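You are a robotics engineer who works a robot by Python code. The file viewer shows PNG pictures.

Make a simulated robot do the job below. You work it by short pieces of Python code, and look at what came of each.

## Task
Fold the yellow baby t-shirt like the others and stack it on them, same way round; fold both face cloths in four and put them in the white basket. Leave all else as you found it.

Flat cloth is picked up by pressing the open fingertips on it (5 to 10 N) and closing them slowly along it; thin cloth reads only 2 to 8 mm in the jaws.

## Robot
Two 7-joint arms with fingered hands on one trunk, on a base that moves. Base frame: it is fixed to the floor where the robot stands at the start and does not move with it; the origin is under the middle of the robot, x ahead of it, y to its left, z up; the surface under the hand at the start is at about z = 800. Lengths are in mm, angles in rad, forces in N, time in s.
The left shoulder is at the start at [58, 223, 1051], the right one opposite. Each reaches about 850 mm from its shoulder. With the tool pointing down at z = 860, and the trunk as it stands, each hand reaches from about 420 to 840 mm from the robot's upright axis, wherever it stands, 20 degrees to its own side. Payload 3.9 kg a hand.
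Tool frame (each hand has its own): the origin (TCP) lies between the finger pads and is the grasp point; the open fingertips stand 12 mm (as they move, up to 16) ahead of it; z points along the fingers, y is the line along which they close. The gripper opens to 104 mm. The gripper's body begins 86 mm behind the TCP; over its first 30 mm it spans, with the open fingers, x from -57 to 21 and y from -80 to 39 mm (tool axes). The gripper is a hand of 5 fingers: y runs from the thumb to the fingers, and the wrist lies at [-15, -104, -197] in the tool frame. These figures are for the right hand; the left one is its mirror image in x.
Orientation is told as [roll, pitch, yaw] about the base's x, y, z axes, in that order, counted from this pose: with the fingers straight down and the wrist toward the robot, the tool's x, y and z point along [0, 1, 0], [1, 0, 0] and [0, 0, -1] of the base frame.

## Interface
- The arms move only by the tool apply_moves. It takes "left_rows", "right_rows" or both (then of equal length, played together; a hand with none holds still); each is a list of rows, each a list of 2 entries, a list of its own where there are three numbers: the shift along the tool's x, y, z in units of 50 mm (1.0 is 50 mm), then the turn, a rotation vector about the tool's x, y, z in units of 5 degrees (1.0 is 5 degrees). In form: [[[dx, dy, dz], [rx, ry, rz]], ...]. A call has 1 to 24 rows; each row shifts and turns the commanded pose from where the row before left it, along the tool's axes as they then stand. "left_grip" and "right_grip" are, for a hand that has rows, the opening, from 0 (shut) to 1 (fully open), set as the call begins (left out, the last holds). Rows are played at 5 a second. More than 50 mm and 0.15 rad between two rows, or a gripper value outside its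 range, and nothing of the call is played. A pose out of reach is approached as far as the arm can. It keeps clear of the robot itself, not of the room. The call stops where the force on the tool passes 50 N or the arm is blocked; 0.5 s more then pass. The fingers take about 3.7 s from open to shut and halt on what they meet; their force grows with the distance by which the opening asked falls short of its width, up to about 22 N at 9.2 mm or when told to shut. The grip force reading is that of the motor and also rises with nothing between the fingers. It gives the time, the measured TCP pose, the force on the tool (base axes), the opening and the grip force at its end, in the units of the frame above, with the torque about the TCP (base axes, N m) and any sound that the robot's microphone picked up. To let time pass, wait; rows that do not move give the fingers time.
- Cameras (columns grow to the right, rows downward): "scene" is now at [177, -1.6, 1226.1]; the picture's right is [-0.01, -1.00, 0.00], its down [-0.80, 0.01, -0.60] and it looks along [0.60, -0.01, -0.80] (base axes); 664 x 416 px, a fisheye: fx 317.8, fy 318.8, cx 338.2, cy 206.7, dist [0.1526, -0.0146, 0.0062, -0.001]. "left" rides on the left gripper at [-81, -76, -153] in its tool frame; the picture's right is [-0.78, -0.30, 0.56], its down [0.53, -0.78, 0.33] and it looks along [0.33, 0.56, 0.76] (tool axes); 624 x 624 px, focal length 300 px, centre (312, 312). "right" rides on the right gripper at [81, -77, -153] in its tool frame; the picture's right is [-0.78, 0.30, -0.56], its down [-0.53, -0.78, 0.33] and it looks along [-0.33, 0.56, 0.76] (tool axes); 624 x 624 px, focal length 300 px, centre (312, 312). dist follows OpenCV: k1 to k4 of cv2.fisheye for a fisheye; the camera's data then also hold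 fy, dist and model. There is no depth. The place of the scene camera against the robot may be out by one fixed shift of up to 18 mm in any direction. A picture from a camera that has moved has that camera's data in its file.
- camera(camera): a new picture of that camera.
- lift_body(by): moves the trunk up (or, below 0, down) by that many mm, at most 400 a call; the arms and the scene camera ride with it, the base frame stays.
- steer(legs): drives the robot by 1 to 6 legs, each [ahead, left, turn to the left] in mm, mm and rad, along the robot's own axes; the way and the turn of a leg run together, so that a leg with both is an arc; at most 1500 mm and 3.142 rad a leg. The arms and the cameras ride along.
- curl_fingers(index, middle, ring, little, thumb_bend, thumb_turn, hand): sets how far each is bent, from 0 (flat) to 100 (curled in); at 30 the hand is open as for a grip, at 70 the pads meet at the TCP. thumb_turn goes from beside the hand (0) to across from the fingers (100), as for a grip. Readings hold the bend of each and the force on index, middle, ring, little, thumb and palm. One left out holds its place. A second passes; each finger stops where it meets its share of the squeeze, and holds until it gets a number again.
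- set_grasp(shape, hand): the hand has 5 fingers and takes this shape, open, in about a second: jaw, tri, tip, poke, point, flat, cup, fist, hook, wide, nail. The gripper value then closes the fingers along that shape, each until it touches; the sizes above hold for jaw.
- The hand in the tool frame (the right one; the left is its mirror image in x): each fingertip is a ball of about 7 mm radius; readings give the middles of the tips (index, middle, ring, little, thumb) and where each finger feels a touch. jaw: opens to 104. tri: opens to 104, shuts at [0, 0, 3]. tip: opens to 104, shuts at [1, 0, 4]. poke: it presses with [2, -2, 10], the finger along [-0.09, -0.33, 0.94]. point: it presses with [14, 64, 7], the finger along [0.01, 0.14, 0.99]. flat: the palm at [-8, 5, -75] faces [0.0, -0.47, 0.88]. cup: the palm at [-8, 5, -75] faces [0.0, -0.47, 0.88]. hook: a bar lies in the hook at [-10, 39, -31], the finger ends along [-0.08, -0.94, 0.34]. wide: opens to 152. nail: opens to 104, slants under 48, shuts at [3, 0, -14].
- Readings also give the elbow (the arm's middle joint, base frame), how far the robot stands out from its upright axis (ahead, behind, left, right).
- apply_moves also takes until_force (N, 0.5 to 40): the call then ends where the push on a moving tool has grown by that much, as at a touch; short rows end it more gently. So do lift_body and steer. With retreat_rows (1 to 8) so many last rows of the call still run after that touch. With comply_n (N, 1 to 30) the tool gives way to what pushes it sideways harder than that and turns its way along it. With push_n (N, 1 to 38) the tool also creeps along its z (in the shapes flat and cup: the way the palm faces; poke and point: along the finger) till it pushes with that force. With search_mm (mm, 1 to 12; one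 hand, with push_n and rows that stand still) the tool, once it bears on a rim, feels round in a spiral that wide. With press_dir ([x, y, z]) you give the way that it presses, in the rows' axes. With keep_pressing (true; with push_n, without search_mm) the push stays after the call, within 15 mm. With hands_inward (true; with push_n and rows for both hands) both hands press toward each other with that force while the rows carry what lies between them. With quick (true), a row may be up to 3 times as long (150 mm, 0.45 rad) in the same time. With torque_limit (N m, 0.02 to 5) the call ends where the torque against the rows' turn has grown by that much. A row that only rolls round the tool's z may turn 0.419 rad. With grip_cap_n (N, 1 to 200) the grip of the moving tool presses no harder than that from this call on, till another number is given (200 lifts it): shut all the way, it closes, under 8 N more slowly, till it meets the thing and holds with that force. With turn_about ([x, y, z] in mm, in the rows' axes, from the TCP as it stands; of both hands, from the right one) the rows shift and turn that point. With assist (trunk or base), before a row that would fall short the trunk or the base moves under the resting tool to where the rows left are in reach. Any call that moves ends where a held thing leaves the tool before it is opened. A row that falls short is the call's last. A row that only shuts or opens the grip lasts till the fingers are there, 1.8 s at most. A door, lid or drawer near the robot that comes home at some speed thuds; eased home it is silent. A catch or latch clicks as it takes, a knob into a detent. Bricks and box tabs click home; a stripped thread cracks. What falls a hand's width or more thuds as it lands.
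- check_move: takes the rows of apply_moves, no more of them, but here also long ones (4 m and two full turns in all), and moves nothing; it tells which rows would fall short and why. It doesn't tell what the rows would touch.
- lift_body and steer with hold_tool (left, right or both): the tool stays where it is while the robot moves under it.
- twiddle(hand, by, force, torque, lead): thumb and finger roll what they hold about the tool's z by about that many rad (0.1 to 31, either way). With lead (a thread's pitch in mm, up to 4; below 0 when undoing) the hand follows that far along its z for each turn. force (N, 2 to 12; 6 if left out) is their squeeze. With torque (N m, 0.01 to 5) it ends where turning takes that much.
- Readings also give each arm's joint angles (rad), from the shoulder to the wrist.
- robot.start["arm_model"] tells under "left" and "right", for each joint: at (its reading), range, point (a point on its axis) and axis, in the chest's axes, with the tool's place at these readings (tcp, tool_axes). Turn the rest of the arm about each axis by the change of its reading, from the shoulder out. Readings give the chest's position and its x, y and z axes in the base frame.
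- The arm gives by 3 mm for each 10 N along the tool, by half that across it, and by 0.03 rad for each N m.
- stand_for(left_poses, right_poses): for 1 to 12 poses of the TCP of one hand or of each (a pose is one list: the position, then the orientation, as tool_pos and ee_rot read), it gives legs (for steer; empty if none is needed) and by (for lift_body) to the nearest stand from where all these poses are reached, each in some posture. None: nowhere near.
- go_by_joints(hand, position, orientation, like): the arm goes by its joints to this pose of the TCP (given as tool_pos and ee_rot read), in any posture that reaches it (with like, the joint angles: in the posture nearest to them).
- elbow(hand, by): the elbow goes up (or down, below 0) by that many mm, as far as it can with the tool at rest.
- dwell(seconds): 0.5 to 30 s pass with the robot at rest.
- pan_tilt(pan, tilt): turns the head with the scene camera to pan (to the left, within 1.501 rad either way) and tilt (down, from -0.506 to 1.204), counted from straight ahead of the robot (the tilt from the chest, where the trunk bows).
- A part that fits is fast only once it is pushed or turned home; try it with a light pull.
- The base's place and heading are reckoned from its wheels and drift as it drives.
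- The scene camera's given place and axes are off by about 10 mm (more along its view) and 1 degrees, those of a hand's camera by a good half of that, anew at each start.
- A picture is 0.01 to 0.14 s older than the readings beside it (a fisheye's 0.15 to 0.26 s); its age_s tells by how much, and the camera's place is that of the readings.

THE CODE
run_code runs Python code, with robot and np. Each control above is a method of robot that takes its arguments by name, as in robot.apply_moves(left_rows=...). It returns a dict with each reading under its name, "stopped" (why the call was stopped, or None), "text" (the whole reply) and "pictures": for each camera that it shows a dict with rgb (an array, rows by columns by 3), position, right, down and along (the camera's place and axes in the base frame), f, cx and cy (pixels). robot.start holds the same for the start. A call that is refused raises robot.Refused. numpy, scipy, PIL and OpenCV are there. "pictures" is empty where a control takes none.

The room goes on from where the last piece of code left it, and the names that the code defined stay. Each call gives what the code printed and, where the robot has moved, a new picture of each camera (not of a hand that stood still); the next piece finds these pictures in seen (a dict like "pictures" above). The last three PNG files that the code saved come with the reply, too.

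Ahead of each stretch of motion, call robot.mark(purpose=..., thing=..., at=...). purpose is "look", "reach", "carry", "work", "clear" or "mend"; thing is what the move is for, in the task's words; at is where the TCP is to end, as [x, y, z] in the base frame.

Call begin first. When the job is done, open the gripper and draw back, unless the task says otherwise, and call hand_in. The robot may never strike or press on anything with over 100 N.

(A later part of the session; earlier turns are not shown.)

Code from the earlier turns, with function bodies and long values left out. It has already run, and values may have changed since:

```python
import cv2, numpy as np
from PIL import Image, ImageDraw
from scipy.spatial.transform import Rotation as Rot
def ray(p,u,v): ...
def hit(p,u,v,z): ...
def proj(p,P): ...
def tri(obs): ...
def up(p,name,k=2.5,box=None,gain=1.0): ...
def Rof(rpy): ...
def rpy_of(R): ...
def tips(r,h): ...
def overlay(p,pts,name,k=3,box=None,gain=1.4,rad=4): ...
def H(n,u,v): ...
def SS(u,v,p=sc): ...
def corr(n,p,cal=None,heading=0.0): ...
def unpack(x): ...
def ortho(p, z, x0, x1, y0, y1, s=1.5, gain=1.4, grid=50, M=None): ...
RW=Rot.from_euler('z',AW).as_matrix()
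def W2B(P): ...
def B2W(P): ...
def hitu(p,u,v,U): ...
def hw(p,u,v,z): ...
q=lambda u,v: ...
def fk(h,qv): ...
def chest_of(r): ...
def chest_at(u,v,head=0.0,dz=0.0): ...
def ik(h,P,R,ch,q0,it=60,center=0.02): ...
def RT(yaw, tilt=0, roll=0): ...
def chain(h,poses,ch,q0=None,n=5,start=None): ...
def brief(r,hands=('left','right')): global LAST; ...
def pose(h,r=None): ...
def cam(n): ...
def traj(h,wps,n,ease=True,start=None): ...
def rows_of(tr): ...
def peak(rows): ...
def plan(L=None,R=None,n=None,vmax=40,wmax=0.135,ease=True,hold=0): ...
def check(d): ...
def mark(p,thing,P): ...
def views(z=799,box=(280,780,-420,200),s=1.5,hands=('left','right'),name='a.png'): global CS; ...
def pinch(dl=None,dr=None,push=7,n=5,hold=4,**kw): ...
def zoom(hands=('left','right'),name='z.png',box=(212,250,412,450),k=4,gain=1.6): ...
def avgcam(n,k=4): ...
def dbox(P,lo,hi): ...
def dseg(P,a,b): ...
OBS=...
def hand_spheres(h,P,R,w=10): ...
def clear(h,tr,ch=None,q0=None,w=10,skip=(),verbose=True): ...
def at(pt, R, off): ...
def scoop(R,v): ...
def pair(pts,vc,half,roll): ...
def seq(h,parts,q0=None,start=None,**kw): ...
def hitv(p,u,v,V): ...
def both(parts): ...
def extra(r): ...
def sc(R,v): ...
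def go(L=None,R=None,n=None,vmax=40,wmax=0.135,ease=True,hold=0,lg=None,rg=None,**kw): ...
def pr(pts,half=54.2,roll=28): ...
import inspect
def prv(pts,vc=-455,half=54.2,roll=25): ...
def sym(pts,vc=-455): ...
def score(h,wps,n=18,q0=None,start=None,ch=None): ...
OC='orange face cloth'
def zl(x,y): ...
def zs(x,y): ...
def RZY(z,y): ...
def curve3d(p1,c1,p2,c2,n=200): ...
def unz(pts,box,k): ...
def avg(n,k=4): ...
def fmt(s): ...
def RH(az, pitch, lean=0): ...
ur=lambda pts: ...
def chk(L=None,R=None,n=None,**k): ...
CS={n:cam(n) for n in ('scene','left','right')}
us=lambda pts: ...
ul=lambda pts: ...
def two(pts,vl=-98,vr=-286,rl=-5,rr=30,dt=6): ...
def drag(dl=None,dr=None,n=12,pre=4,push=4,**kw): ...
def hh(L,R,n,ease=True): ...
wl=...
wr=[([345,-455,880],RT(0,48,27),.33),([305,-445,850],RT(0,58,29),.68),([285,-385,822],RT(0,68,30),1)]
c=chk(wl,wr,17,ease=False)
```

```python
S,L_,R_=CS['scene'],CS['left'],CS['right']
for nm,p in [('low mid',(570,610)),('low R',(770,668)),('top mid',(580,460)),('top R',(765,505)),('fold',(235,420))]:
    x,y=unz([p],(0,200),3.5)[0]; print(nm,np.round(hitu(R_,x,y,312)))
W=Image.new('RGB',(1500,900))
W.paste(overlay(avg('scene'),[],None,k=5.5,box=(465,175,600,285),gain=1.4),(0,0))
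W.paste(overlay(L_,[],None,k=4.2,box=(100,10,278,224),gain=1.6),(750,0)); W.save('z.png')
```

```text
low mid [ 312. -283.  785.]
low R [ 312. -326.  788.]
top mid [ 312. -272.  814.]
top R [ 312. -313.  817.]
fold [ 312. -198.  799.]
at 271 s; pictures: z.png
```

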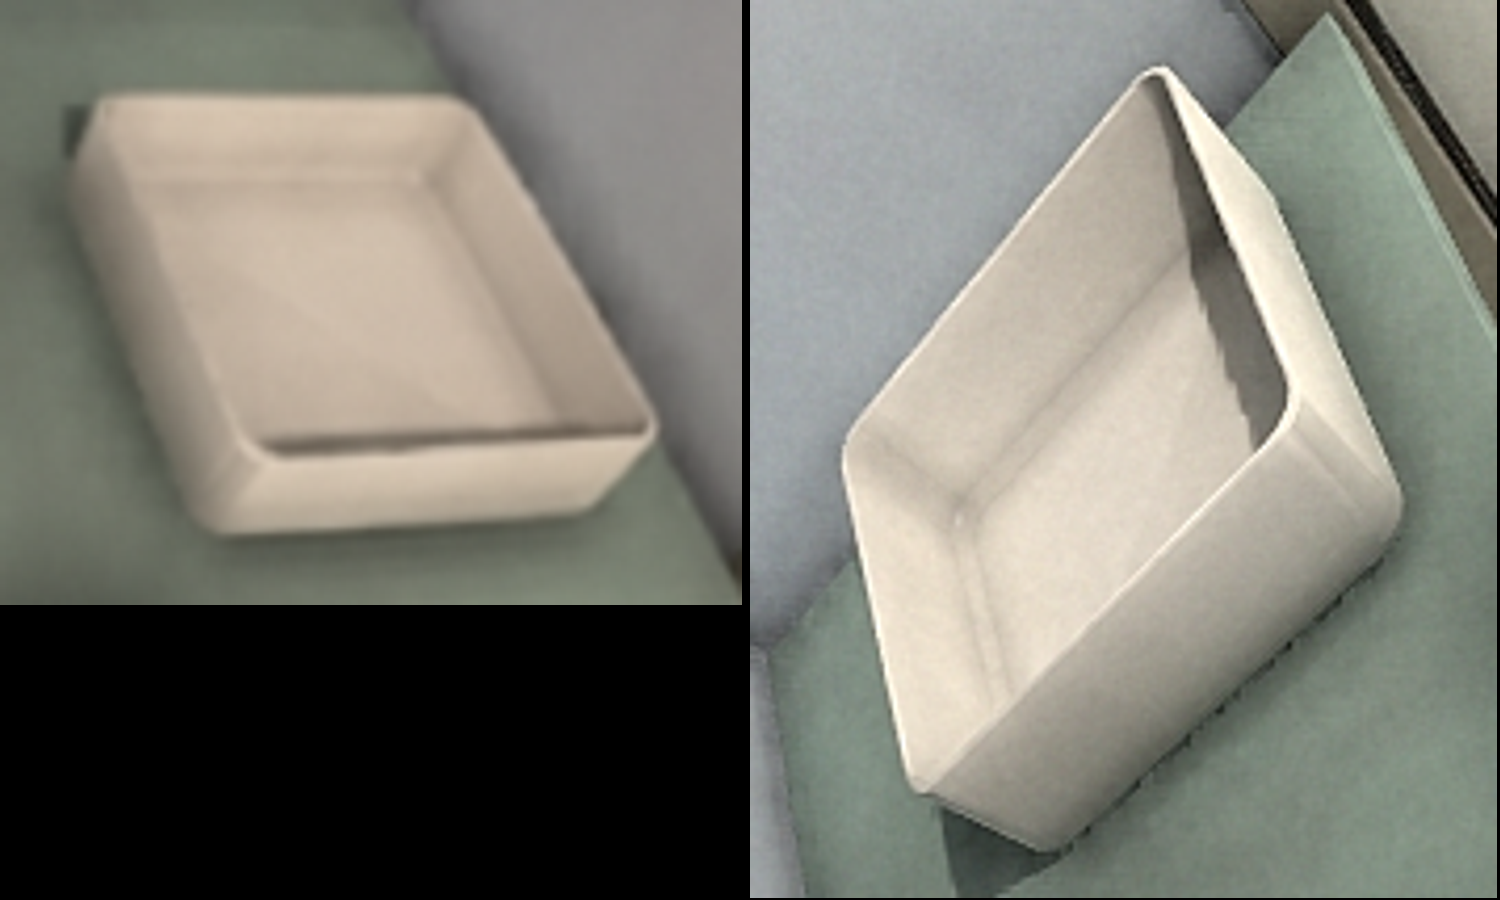

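```python
us=lambda p: unz([p],(465,175),5.5)[0]
ul=lambda p: unz([(p[0]-750,p[1])],(100,10),4.2)[0]
for nm,a,b in [('rim FL',(103,97),(918,792)),('rim FR',(462,99),(845,450)),('rim NR',(654,428),(1157,68)),('rim NL',(262,455),(1296,405)),('floor FR',(428,177),(960,518)),('bot NL',(212,530),(1400,520))]:
    X,e=tri([(S,*us(a)),(L_,*ul(b))]); print(nm,B2W(X).round(),np.round(e,1))
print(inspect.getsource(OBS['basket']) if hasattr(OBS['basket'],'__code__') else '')
```

```text
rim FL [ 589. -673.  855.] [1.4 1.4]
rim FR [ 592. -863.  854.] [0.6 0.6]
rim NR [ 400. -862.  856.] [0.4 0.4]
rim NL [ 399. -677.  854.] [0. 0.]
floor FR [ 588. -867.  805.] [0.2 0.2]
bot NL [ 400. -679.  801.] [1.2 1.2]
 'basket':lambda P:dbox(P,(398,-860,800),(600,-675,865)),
at 271 s; pictures: none, as the robot has not moved
```

```python
RE=RT(0,70,30)
wl=[([400,-220,950],RT(-70,15,-3)),([430,-90,960],RT(-45,35,-15))]
wr=[([288,-315,808],RE),([316,-284,807],RE),([338,-271,811],RE)]
both([(wl,wr,12)]); print(hh(wl,wr,12)); c=chk(wl,wr,12); print(c); assert 'every row' in c
mark('reach',OC,[330,-270,818])
r=go(wl,wr,n=12,hold=1)
overlay(cam('right'),[],'z2.png',k=3.5,box=(130,230,430,500),gain=1.7)
```

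```text
left ik (np.float64(0.0), 12) margin (np.float64(0.12), 'j7', 1) {} elbow end [  71.  219. 1113.]
right ik (np.float64(0.0), 12) margin (np.float64(0.27), 'j2', 11) {'counter': (22, 'thb2', 12)} elbow end [-110. -477.  895.]
(98, 'tcp', 'tcp', 0)
every row is in reach
t 275.1 stopped: None {}
  left W [430.2 -91.8 959. ] z [0.21, -0.57, -0.79] y [0.58, -0.58, 0.58] F [ 0.6  0.1 -0.8] w 25.9 gf 0.0 ff [0.1, 0.0, 0.0, 0.1, 0.0, 0.1] elb [  73.  218. 1112.] q [0.728, 1.189, -0.993, 1.761, -0.621, 0.489, 1.96]
  right W [ 336.4 -270.8  810.9] z [0.81, 0.5, -0.3] y [0.35, 0.0, 0.94] F [-0.6  0.   0. ] w 60.5 gf 0.0 ff [0.1, 0.1, 0.0, 0.1, 0.0, 0.0] elb [-101. -509.  891.] q [-0.267, -0.024, -0.426, 1.473, -0.131, 0.677, 0.168]
at 275 s; pictures: scene, right, left, z2.png
```

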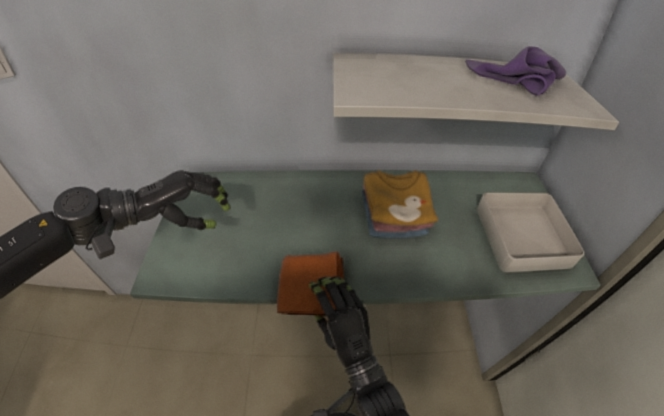

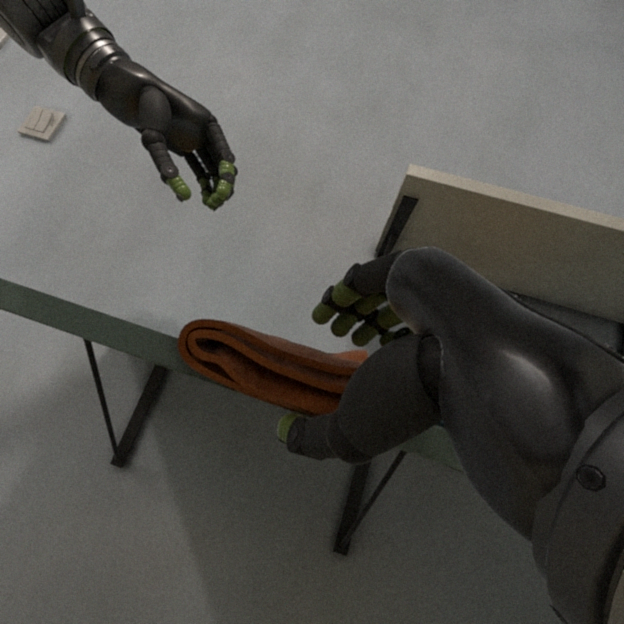

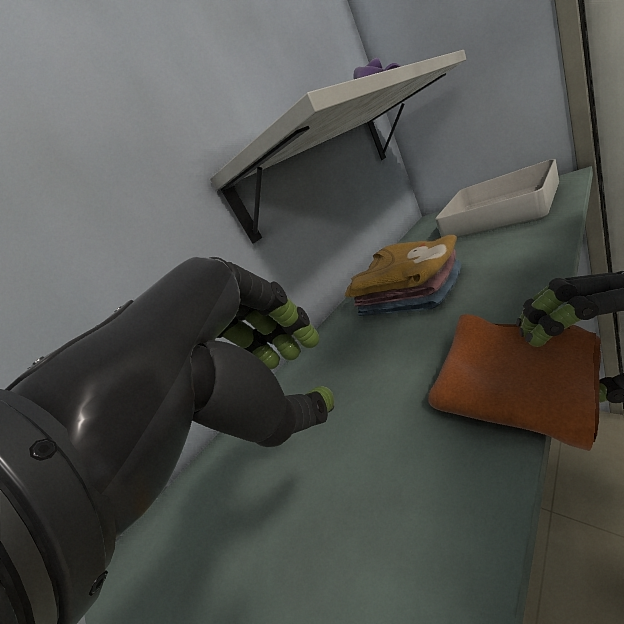

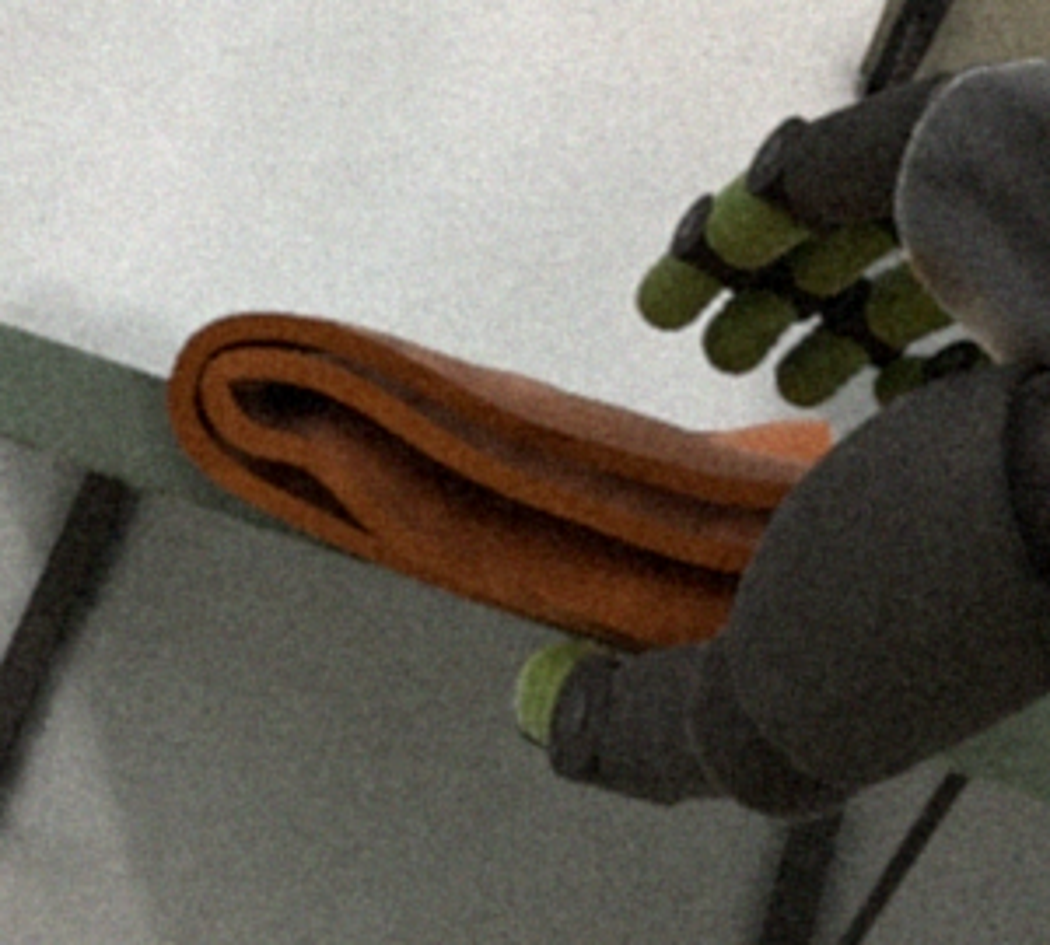

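```python
mark('reach',OC,[330,-270,818])
r=go(None,[([330,-270,818],RE)],n=10,ease=False,hold=4,rg=0)
overlay(cam('right'),[],'z2.png',k=3.5,box=(130,230,430,500),gain=1.7)
OBS['basket']=lambda P:min(dbox(P,(394,-869,800),(400,-670,856)),dbox(P,(590,-869,800),(596,-670,856)),dbox(P,(394,-676,800),(596,-670,856)),dbox(P,(394,-869,800),(596,-863,856)))
OBS['stack']=lambda P:dbox(P,(480,-540,800),(685,-368,858))
w1=[([345,-290,895],RT(0,66,30)),([410,-470,965],RT(-3,58,28)),([480,-670,975],RT(-8,50,24)),([515,-770,965],RT(-10,42,22))]
w2=[([505,-775,900],RT(-10,36,22)),([462,-775,836],RT(-10,30,20))]
seq('right',[(w1,20),(w2,10)]); print(fmt(score('right',w1))); print(chk(None,w1,20))
```

```text
t 278.0 stopped: None {}
  right W [ 330.4 -270.2  819.4] z [0.82, 0.5, -0.29] y [0.34, -0.0, 0.94] F [0.1 0.2 4.4] w 0.0 gf 22.0 ff [0.1, 0.0, 0.0, 0.0, 0.0, 0.0] elb [-107. -508.  893.] q [-0.291, -0.028, -0.428, 1.508, -0.133, 0.672, 0.157]
right ik (np.float64(0.0), 20) margin (np.float64(0.37), 'j2', 0) {'shelf': (55, 'knuck', 20), 'side': (41, 'elbow', 20), 'counter': (30, 'thb2', 0)} elbow end [  12. -829. 1097.]
    q [0.2, 1.22, -0.41, 1.52, 0.59, 0.08, 0.92]
right ik (np.float64(0.0), 10) margin (np.float64(1.0), 'j4', 0) {'shelf': (55, 'knuck', 0), 'side': (41, 'elbow', 0), 'counter': (34, 'thb2', 10), 'basket': (-3, 'thb', 10)} elbow end [  -1. -821. 1076.]
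    q [0.09, 1.17, -0.5, 1.43, 0.59, 0.1, 0.91]
([6.4, 0.14, 0.37, 0.0], [0.2, 1.22, -0.41, 1.52, 0.59, 0.08, 0.92])
every row is in reach
at 278 s; pictures: scene, right, z2.png
```

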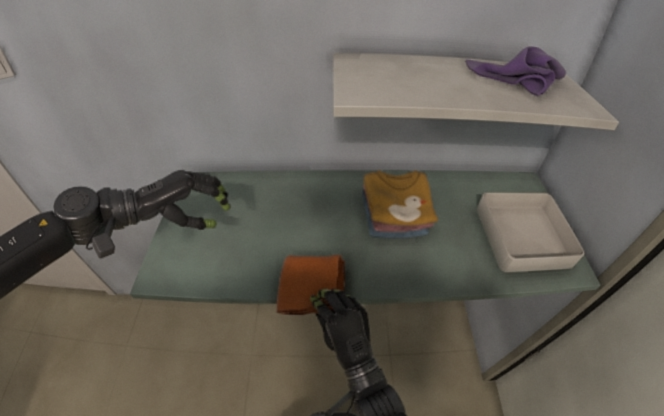

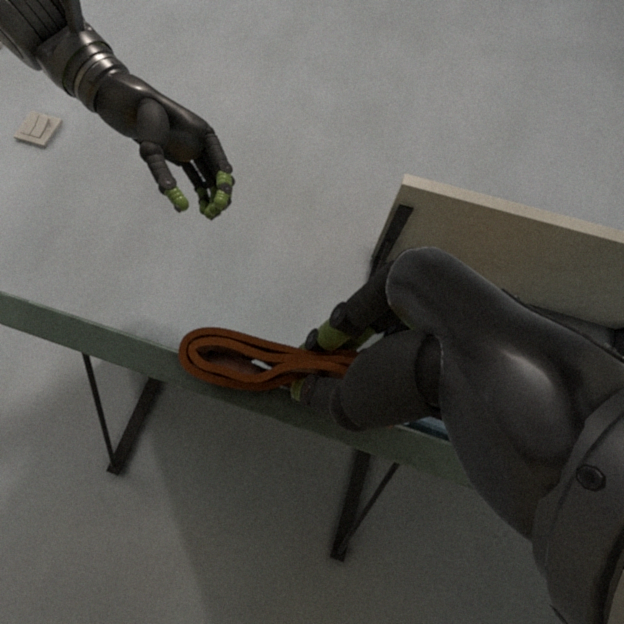

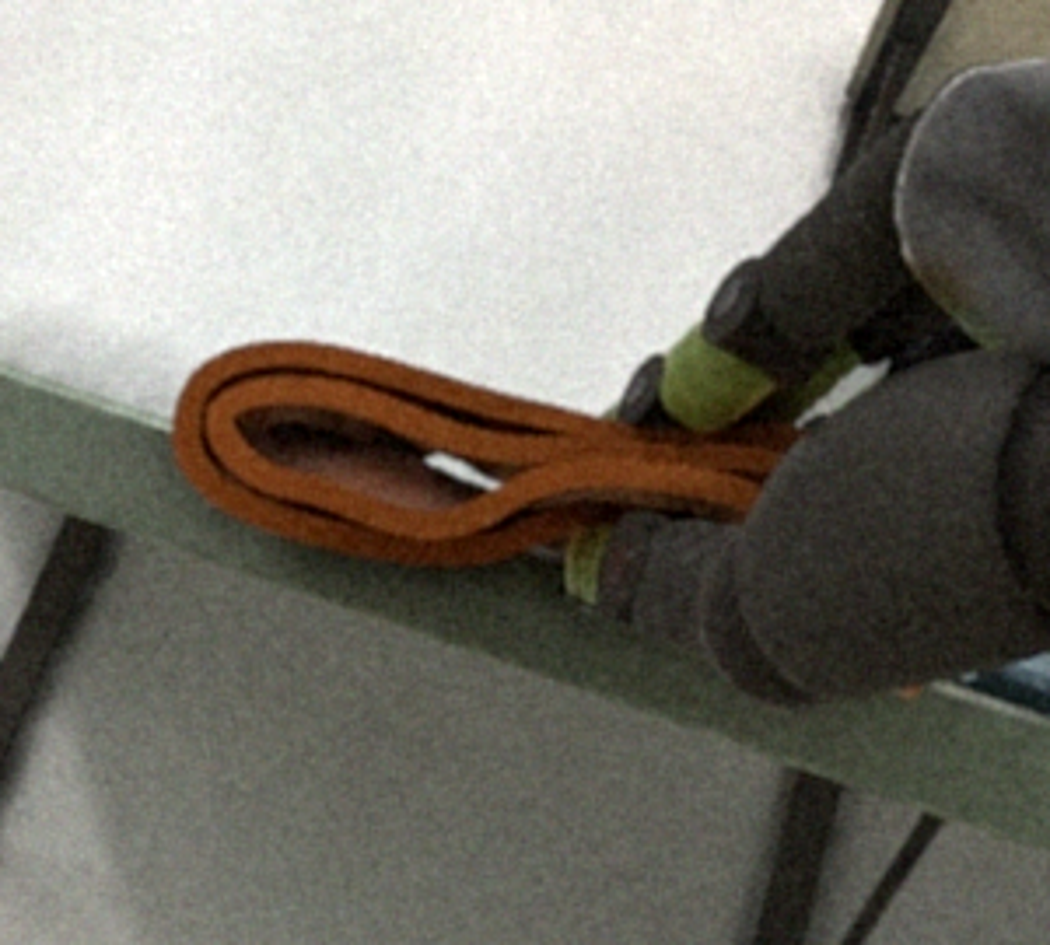

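```python
w1=[([342,-286,895],RT(0,68,30)),([395,-470,965],RT(-2,62,28)),([460,-670,975],RT(-5,55,25)),([495,-775,958],RT(-6,48,24))]
seq('right',[(w1,20)]); c=chk(None,w1,20); print(c); assert 'every row' in c
mark('carry',OC,[495,-775,958])
r=go(None,w1,n=20,hold=1)
CS={n:cam(n) for n in ('scene','left','right')}
overlay(CS['scene'],[],'s.png',k=5,box=(440,130,640,300),gain=1.5)
overlay(CS['left'],[],'z.png',k=5,box=(400,60,600,260),gain=1.7)
```

```text
right ik (np.float64(0.0), 20) margin (np.float64(0.37), 'j2', 0) {'side': (24, 'wrist', 20), 'counter': (30, 'thb2', 0)} elbow end [  -2. -826. 1086.]
    q [0.08, 1.19, -0.32, 1.44, 0.41, 0.33, 1.04]
every row is in reach
t 283.4 stopped: None {}
  right W [ 494.3 -775.   955.4] z [0.72, 0.33, -0.62] y [0.67, -0.07, 0.74] F [-0.2  0.2  0. ] w 0.0 gf 21.7 ff [0.0, 0.0, 0.0, 0.1, 0.1, 0.1] elb [  -3. -828. 1086.] q [0.051, 1.197, -0.291, 1.464, 0.447, 0.314, 1.007]
at 283 s; pictures: scene, right, s.png, z.png
```

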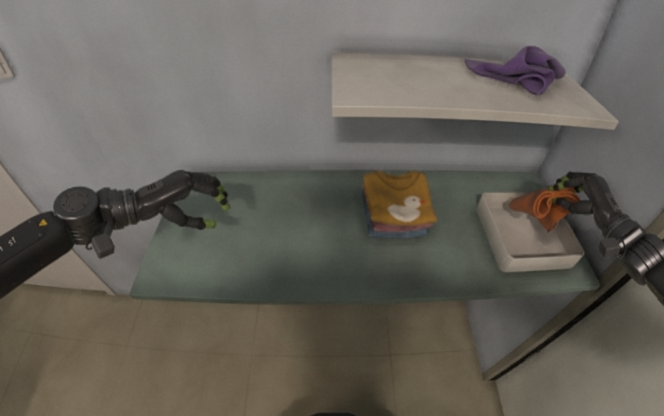

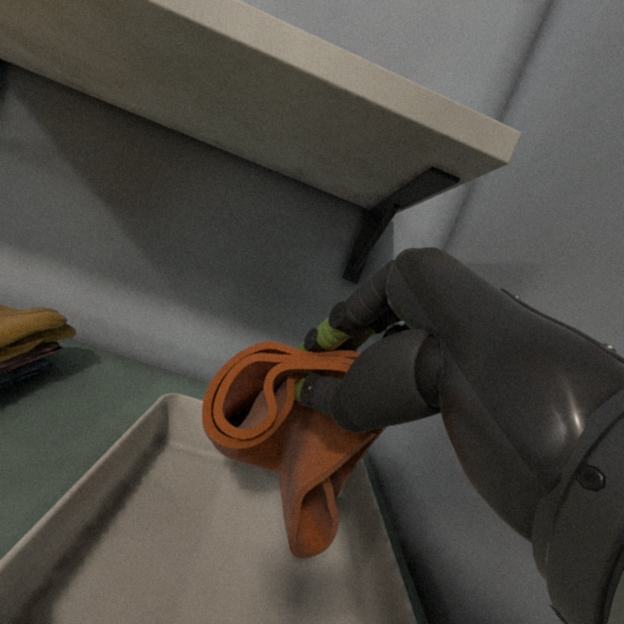

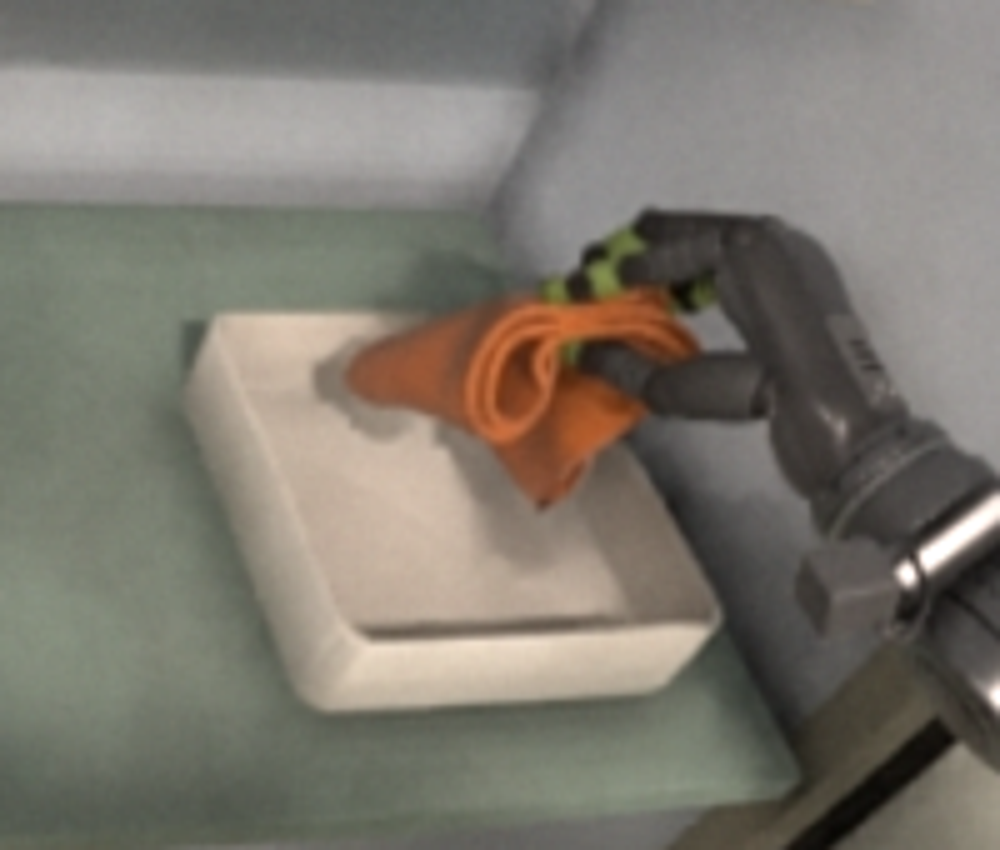

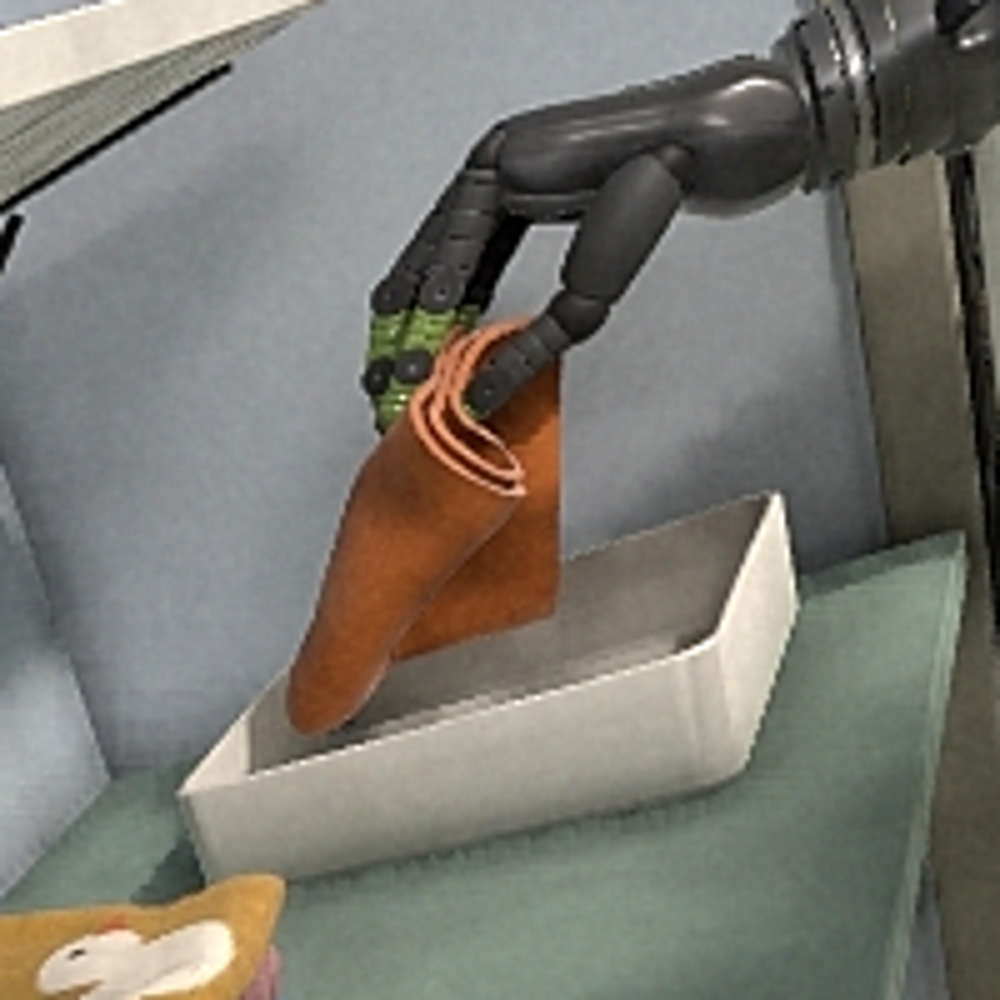

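```python
CS={n:avg(n,3) for n in ('scene','left','right')}
S,L_,R_=CS['scene'],CS['left'],CS['right']
W=Image.new('RGB',(1500,1300))
W.paste(overlay(S,[],None,k=7.5,box=(500,165,600,245),gain=1.5),(0,0))
W.paste(overlay(L_,[],None,k=6.5,box=(435,110,550,215),gain=1.7),(750,0))
W.paste(overlay(R_,[],None,k=2.8,box=(170,325,438,575),gain=1.9),(0,600)); W.save('z.png')
```

```text
at 283 s; pictures: z.png
```

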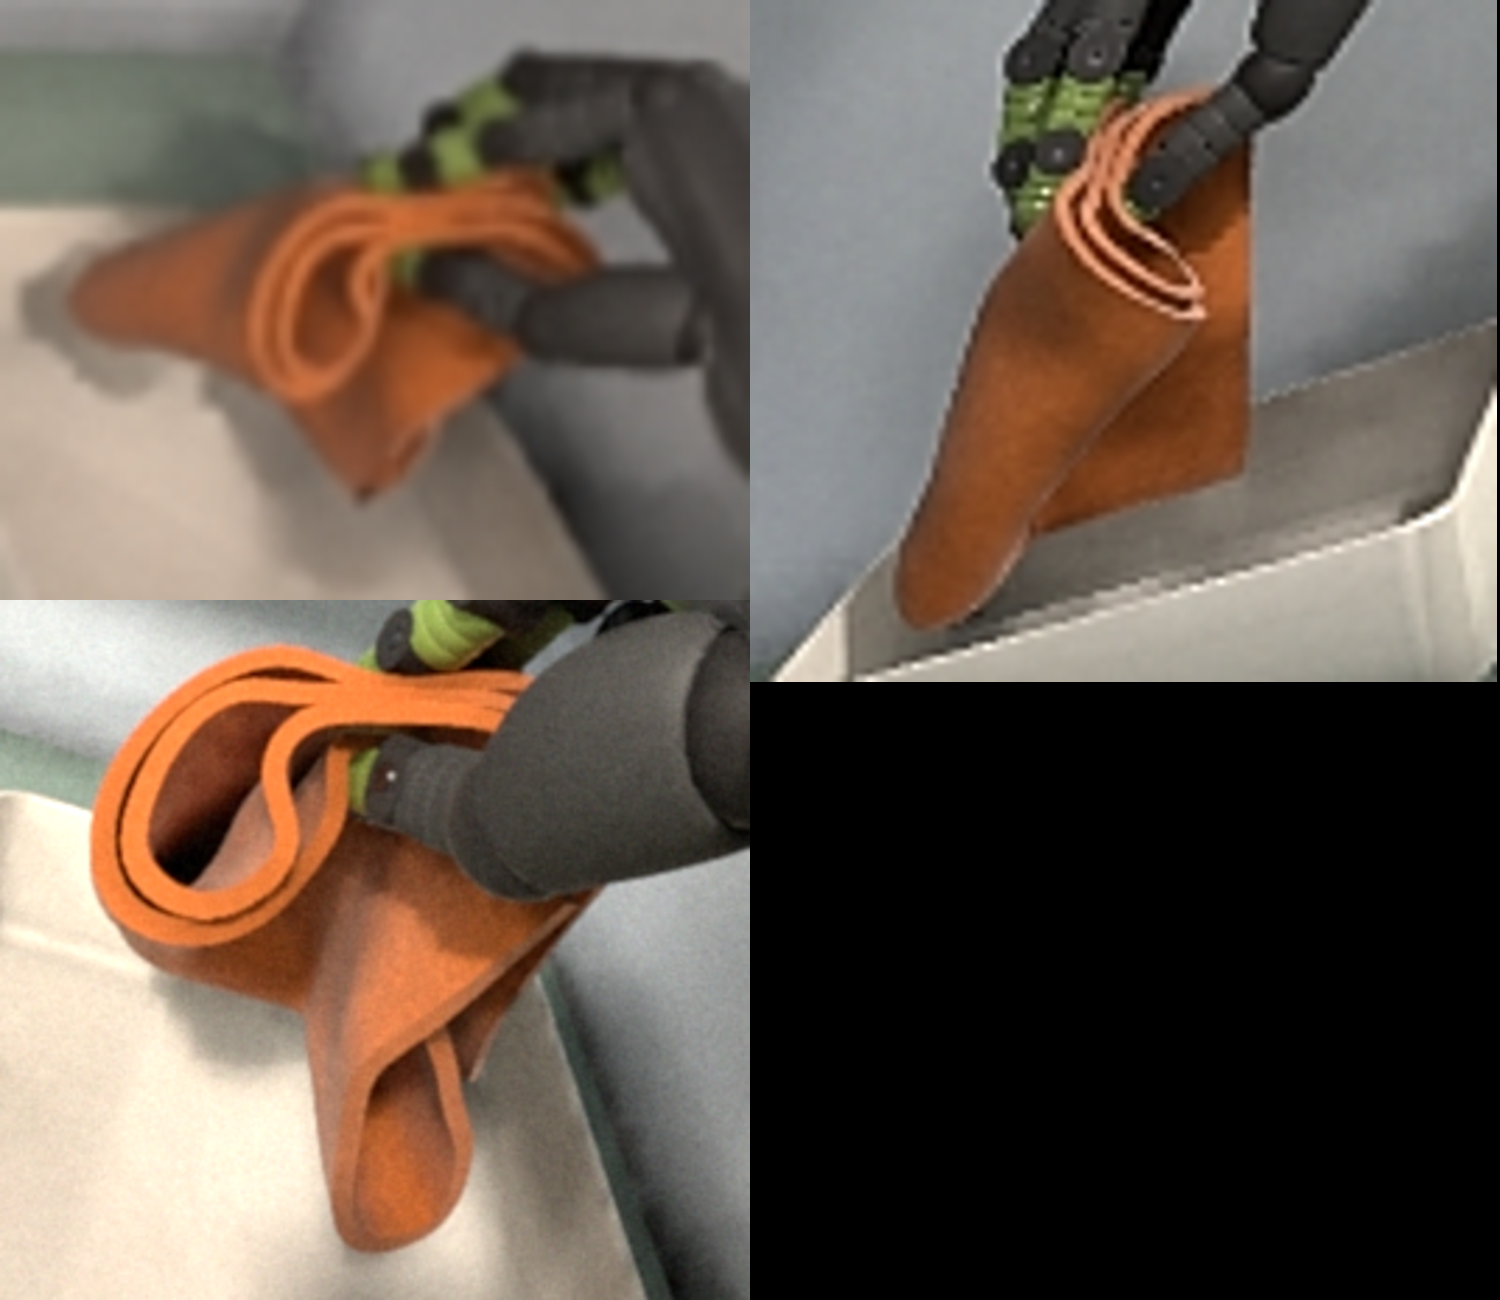

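```python
us=lambda p: unz([p],(500,165),7.5)[0]
ul=lambda p: unz([(p[0]-750,p[1])],(435,110),6.5)[0]
ur=lambda p: unz([(p[0],p[1]-600)],(170,325),2.8)[0]
for nm,o in [('spine far',[(S,*us((72,305))),(L_,*ul((915,625)))]),('leaf corner',[(S,*us((360,500))),(L_,*ul((1242,472))),(R_,*ur((375,1248)))]),('spine near',[(S,*us((300,400))),(L_,*ul((1200,312))),(R_,*ur((175,940)))]),('upper corner',[(R_,*ur((473,1078))),(L_,*ul((1030,535)))])]:
    X,e=tri(o); print(nm,B2W(X).round(),np.round(e,1))
```

```text
spine far [ 555. -731.  853.] [3.6 3.6]
leaf corner [ 472. -805.  850.] [3.2 3.3 2.2]
spine near [ 459. -743.  915.] [4.2 4.4 2. ]
upper corner [ 549. -845.  840.] [5.4 5.4]
at 283 s; pictures: none, as the robot has not moved
```

```python
w2=[([545,-773,970],RT(-6,52,22),.2),([592,-772,958],RT(-6,54,21),.4),([580,-772,915],RT(-6,52,21),.55),([528,-773,880],RT(-6,44,21),.76),([474,-774,846],RT(-6,33,20),1)]
seq('right',[(w2,20)]); c=chk(None,w2,20); print(c)
```

```text
right ik (np.float64(0.0), 20) margin (np.float64(1.0), 'j4', 11) {'shelf': (51, 'knuck', 5), 'brk': (51, 'knuck', 7), 'side': (26, 'wrist', 0), 'counter': (43, 'thb2', 20), 'basket': (4, 'thb', 20)} elbow end [  11. -824. 1077.]
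    q [0.17, 1.17, -0.57, 1.37, 0.38, 0.2, 1.1]
every row is in reach
at 283 s; pictures: scene
```

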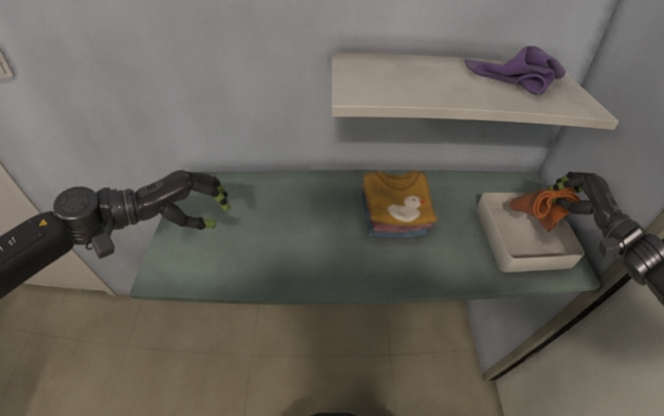

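```python
mark('carry',OC,[474,-774,846])
r=go(None,w2,n=21,hold=1)
CS={n:avg(n,2) for n in ('scene','left','right')}
S,L_,R_=CS['scene'],CS['left'],CS['right']
W=Image.new('RGB',(1500,700))
W.paste(overlay(S,[],None,k=5.5,box=(465,175,600,300),gain=1.5),(0,0))
W.paste(overlay(R_,[],None,k=2.3,box=(110,230,436,534),gain=1.9),(750,0)); W.save('z.png')
```

```text
t 288.2 stopped: None {}
  right W [ 473.9 -773.8  845.8] z [0.54, 0.29, -0.79] y [0.83, -0.08, 0.54] F [0.1 0.3 0.1] w 0.0 gf 21.5 ff [0.0, 0.0, 0.0, 0.0, 0.1, 0.1] elb [  11. -824. 1079.] q [0.173, 1.178, -0.578, 1.374, 0.38, 0.211, 1.096]
at 288 s; pictures: scene, right, z.png
```

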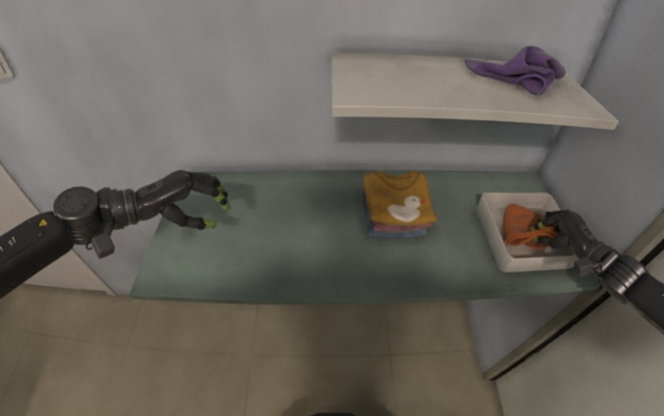

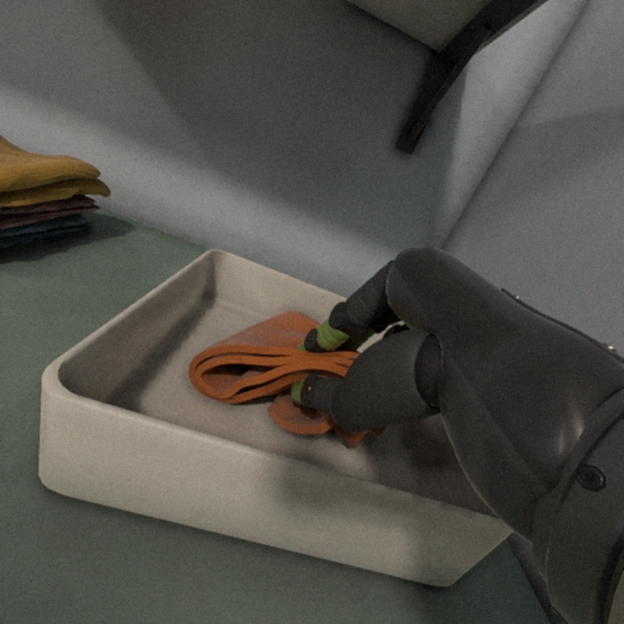

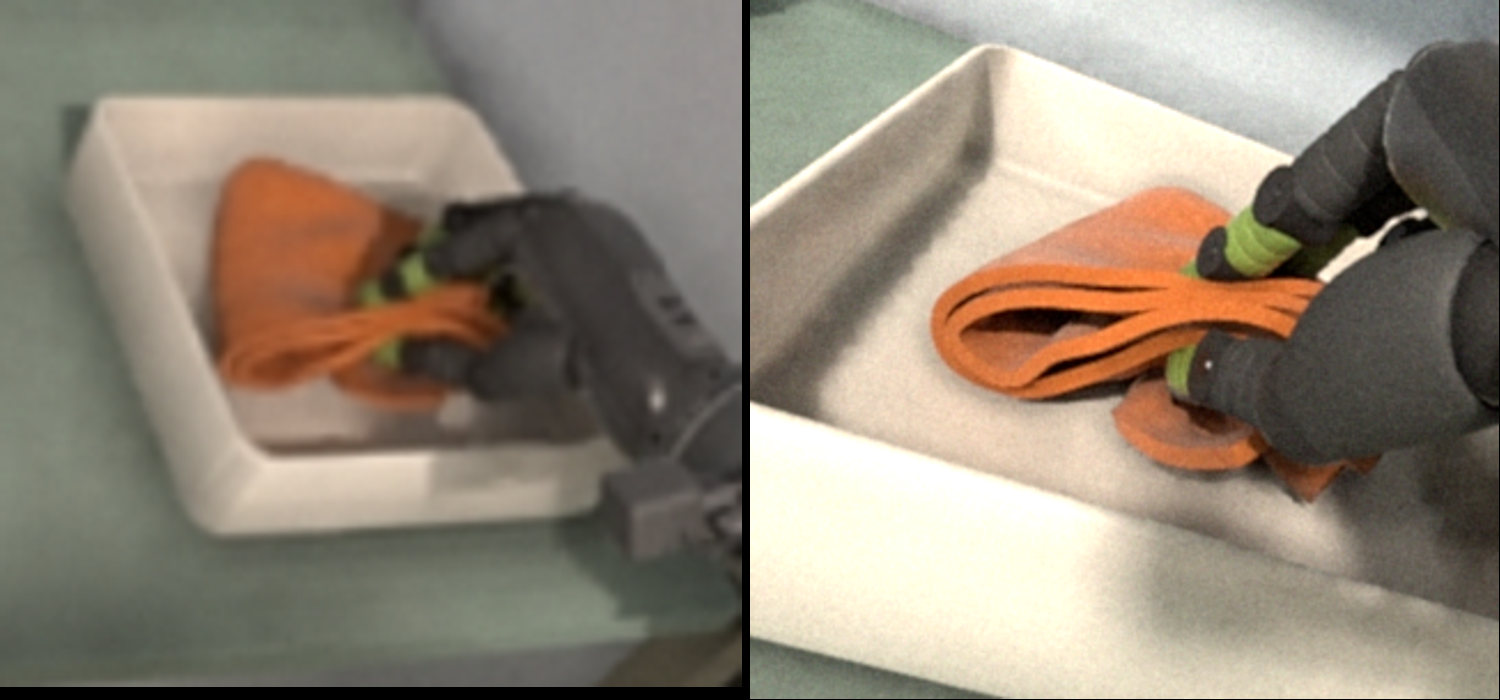

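```python
w3=[([500,-770,920],RT(-6,44,20)),([560,-766,978],RT(-6,55,20)),([635,-762,972],RT(-6,62,20)),([648,-762,925],RT(-6,60,20))]
w4=[([600,-765,900],RT(-6,54,20)),([540,-770,878],RT(-6,46,20)),([490,-773,864],RT(-6,38,20)),([474,-774,846],RT(-6,33,20))]
seq('right',[(w3,16),(w4,12)]); c=chk(None,w3,16); print(c)
```

```text
right ik (np.float64(0.0), 16) margin (np.float64(0.53), 'j4', 16) {'shelf': (45, 'knuck', 9), 'strut': (52, 'pip', 12), 'brk': (47, 'knuck', 10), 'side': (35, 'wrist', 0), 'counter': (43, 'thb2', 0), 'basket': (4, 'thb', 0)} elbow end [ 167. -722. 1033.]
    q [0.79, 0.68, -0.66, 0.56, 0.16, 0.67, 0.95]
right ik (np.float64(0.0), 12) margin (np.float64(0.53), 'j4', 0) {'side': (36, 'wrist', 12), 'counter': (43, 'thb2', 12), 'basket': (4, 'thb', 12)} elbow end [  11. -824. 1077.]
    q [0.18, 1.17, -0.58, 1.37, 0.38, 0.21, 1.09]
every row is in reach
at 288 s; pictures: scene
```

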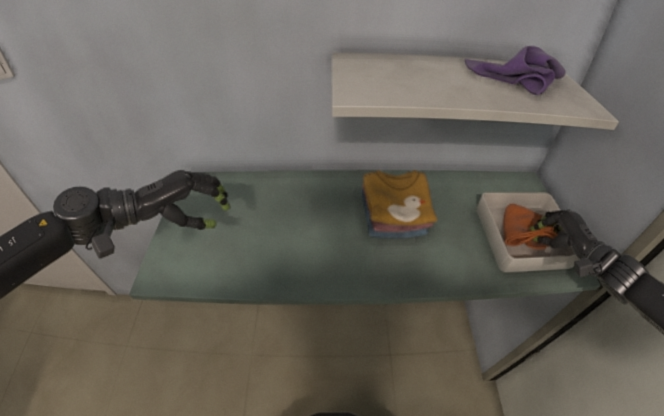

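```python
w3=[([500,-770,920],RT(-6,44,20)),([560,-766,980],RT(-6,55,20)),([636,-762,974],RT(-6,60,20)),([646,-762,930],RT(-6,55,20))]
mark('mend',OC,[646,-762,930])
r=go(None,w3,n=17,hold=1)
CS={n:avg(n,2) for n in ('scene','left','right')}
S,L_,R_=CS['scene'],CS['left'],CS['right']
W=Image.new('RGB',(1500,1300))
W.paste(overlay(S,[],None,k=5.5,box=(465,120,600,230),gain=1.5),(0,0))
W.paste(overlay(L_,[],None,k=5,box=(380,120,530,260),gain=1.7),(750,0))
W.paste(overlay(R_,[],None,k=2.3,box=(110,320,436,624),gain=1.9),(0,600)); W.save('z.png')
```

```text
t 292.5 stopped: None {}
  right W [ 646.8 -762.8  929.9] z [0.8, 0.26, -0.54] y [0.57, -0.06, 0.82] F [-0.4  0.3 -0.2] w 0.0 gf 22.3 ff [0.0, 0.0, 0.0, 0.0, 0.0, 0.0] elb [ 153. -743. 1042.] q [0.773, 0.764, -0.721, 0.723, 0.169, 0.51, 1.031]
at 293 s; pictures: scene, right, z.png
```

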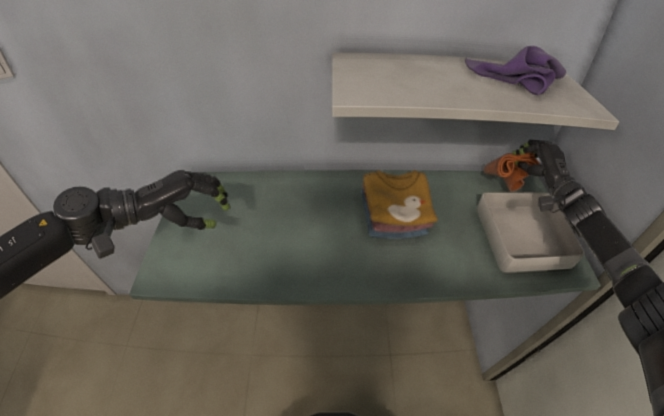

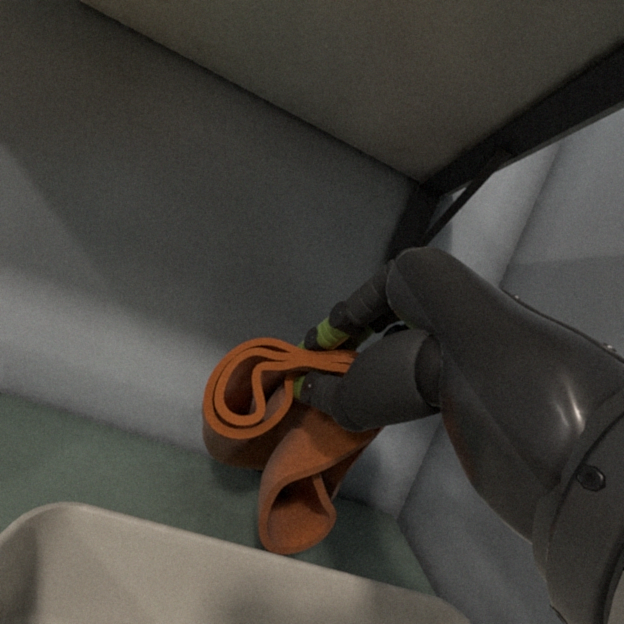

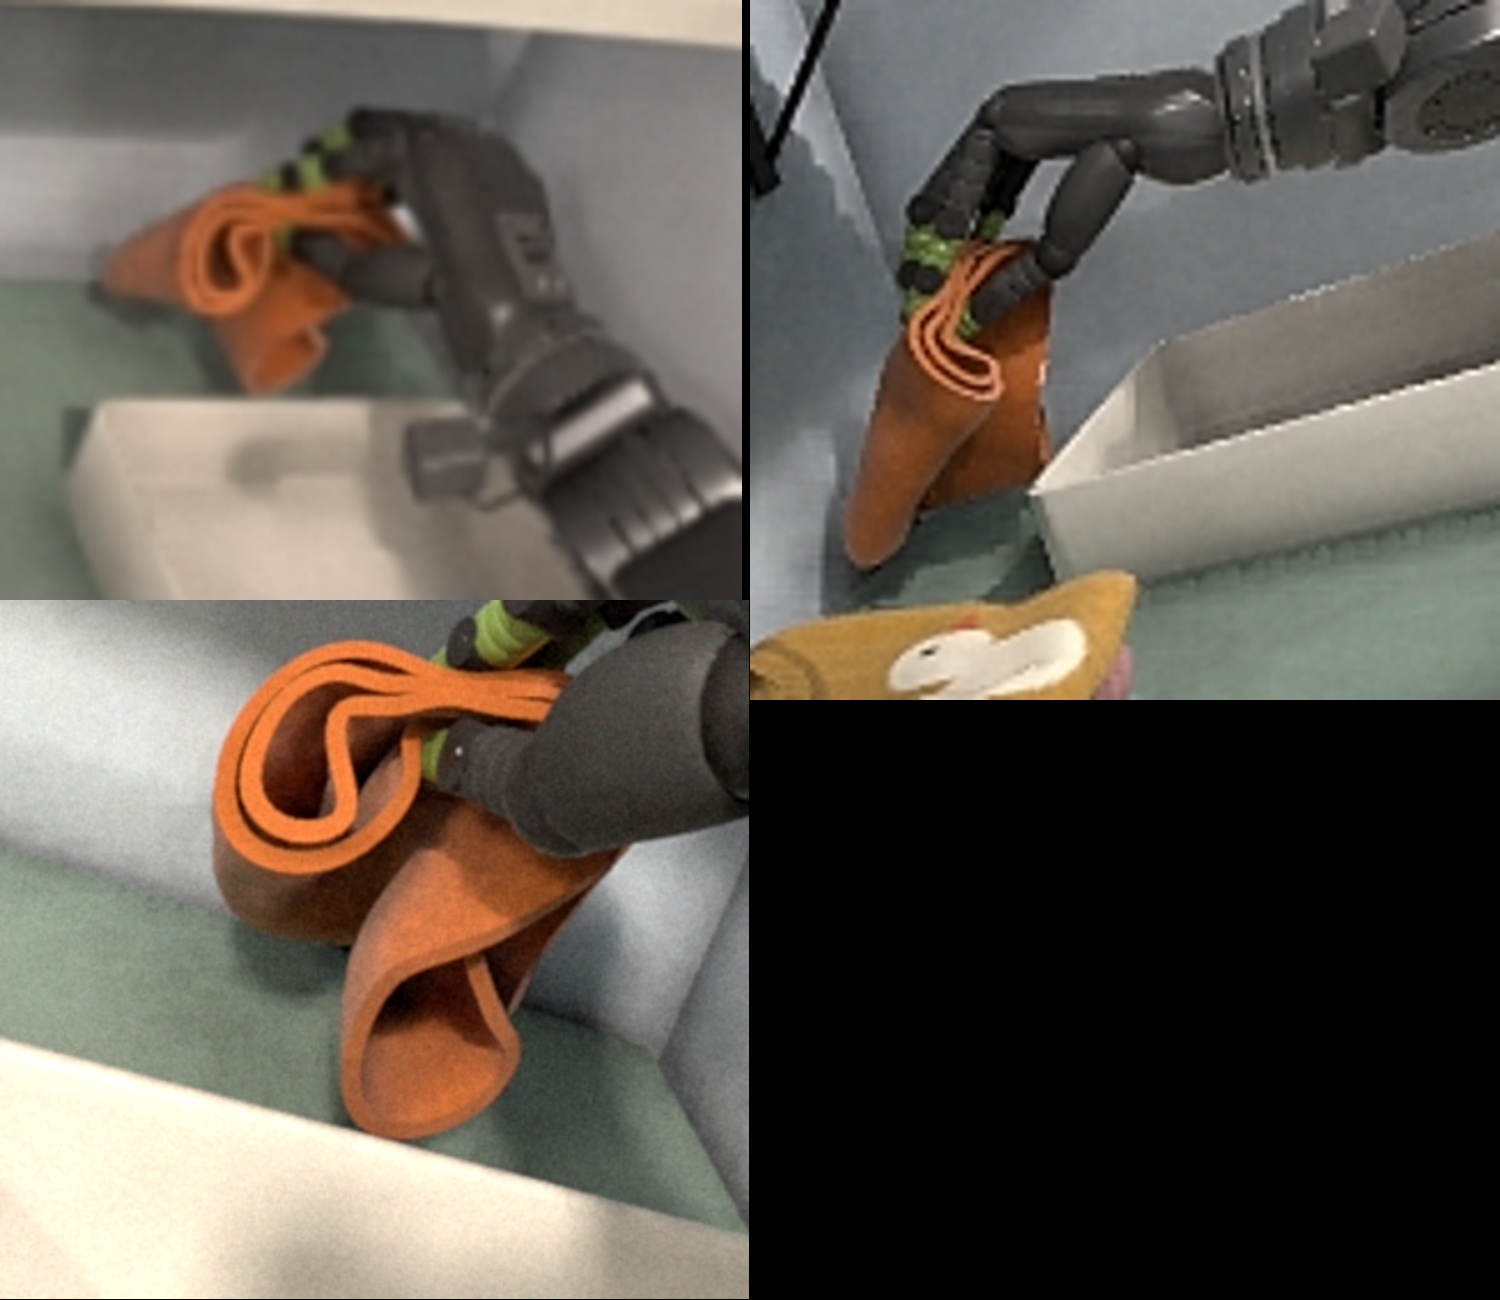

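```python
def sup(R,deg): return RW@Rot.from_euler('x',deg,degrees=True).as_matrix()@RW.T@R   # turn about the counter's u axis (+ lowers the right side)
w4=[([612,-764,904],sup(RT(-3,52,20),8)),([562,-760,884],sup(RT(-3,48,20),10)),([516,-762,872],sup(RT(-4,42,20),5))]
seq('right',[(w4,12)]); c=chk(None,w4,12); print(c); assert 'every row' in c
mark('mend',OC,[516,-762,872])
r=go(None,w4,n=12,hold=1)
def bview():
    global CS
    CS={n:avg(n,2) for n in ('scene','left','right')}
    W=Image.new('RGB',(1500,1300))
    W.paste(overlay(CS['scene'],[],None,k=5.5,box=(465,165,600,275),gain=1.5),(0,0))
    W.paste(overlay(CS['left'],[],None,k=4.2,box=(400,120,578,260),gain=1.7),(750,0))
    W.paste(overlay(CS['right'],[],None,k=2.8,box=(140,260,460,510),gain=1.9),(0,600)); W.save('z.png')
bview()
```

```text
right ik (np.float64(0.0), 12) margin (np.float64(0.67), 'j4', 2) {'side': (34, 'wrist', 5), 'counter': (55, 'wrist', 8), 'basket': (3, 'wrist', 6)} elbow end [  37. -807. 1052.]
    q [0.3, 1.06, -0.6, 1.23, 0.35, 0.36, 1.09]
every row is in reach
t 295.9 stopped: None {}
  right W [ 514.9 -762.8  872.7] z [0.65, 0.35, -0.67] y [0.74, -0.11, 0.66] F [-0.4  0.2  0. ] w 0.0 gf 22.3 ff [0.1, 0.0, 0.0, 0.0, 0.0, 0.0] elb [  35. -807. 1053.] q [0.288, 1.068, -0.583, 1.244, 0.356, 0.349, 1.087]
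at 296 s; pictures: scene, right, z.png
```

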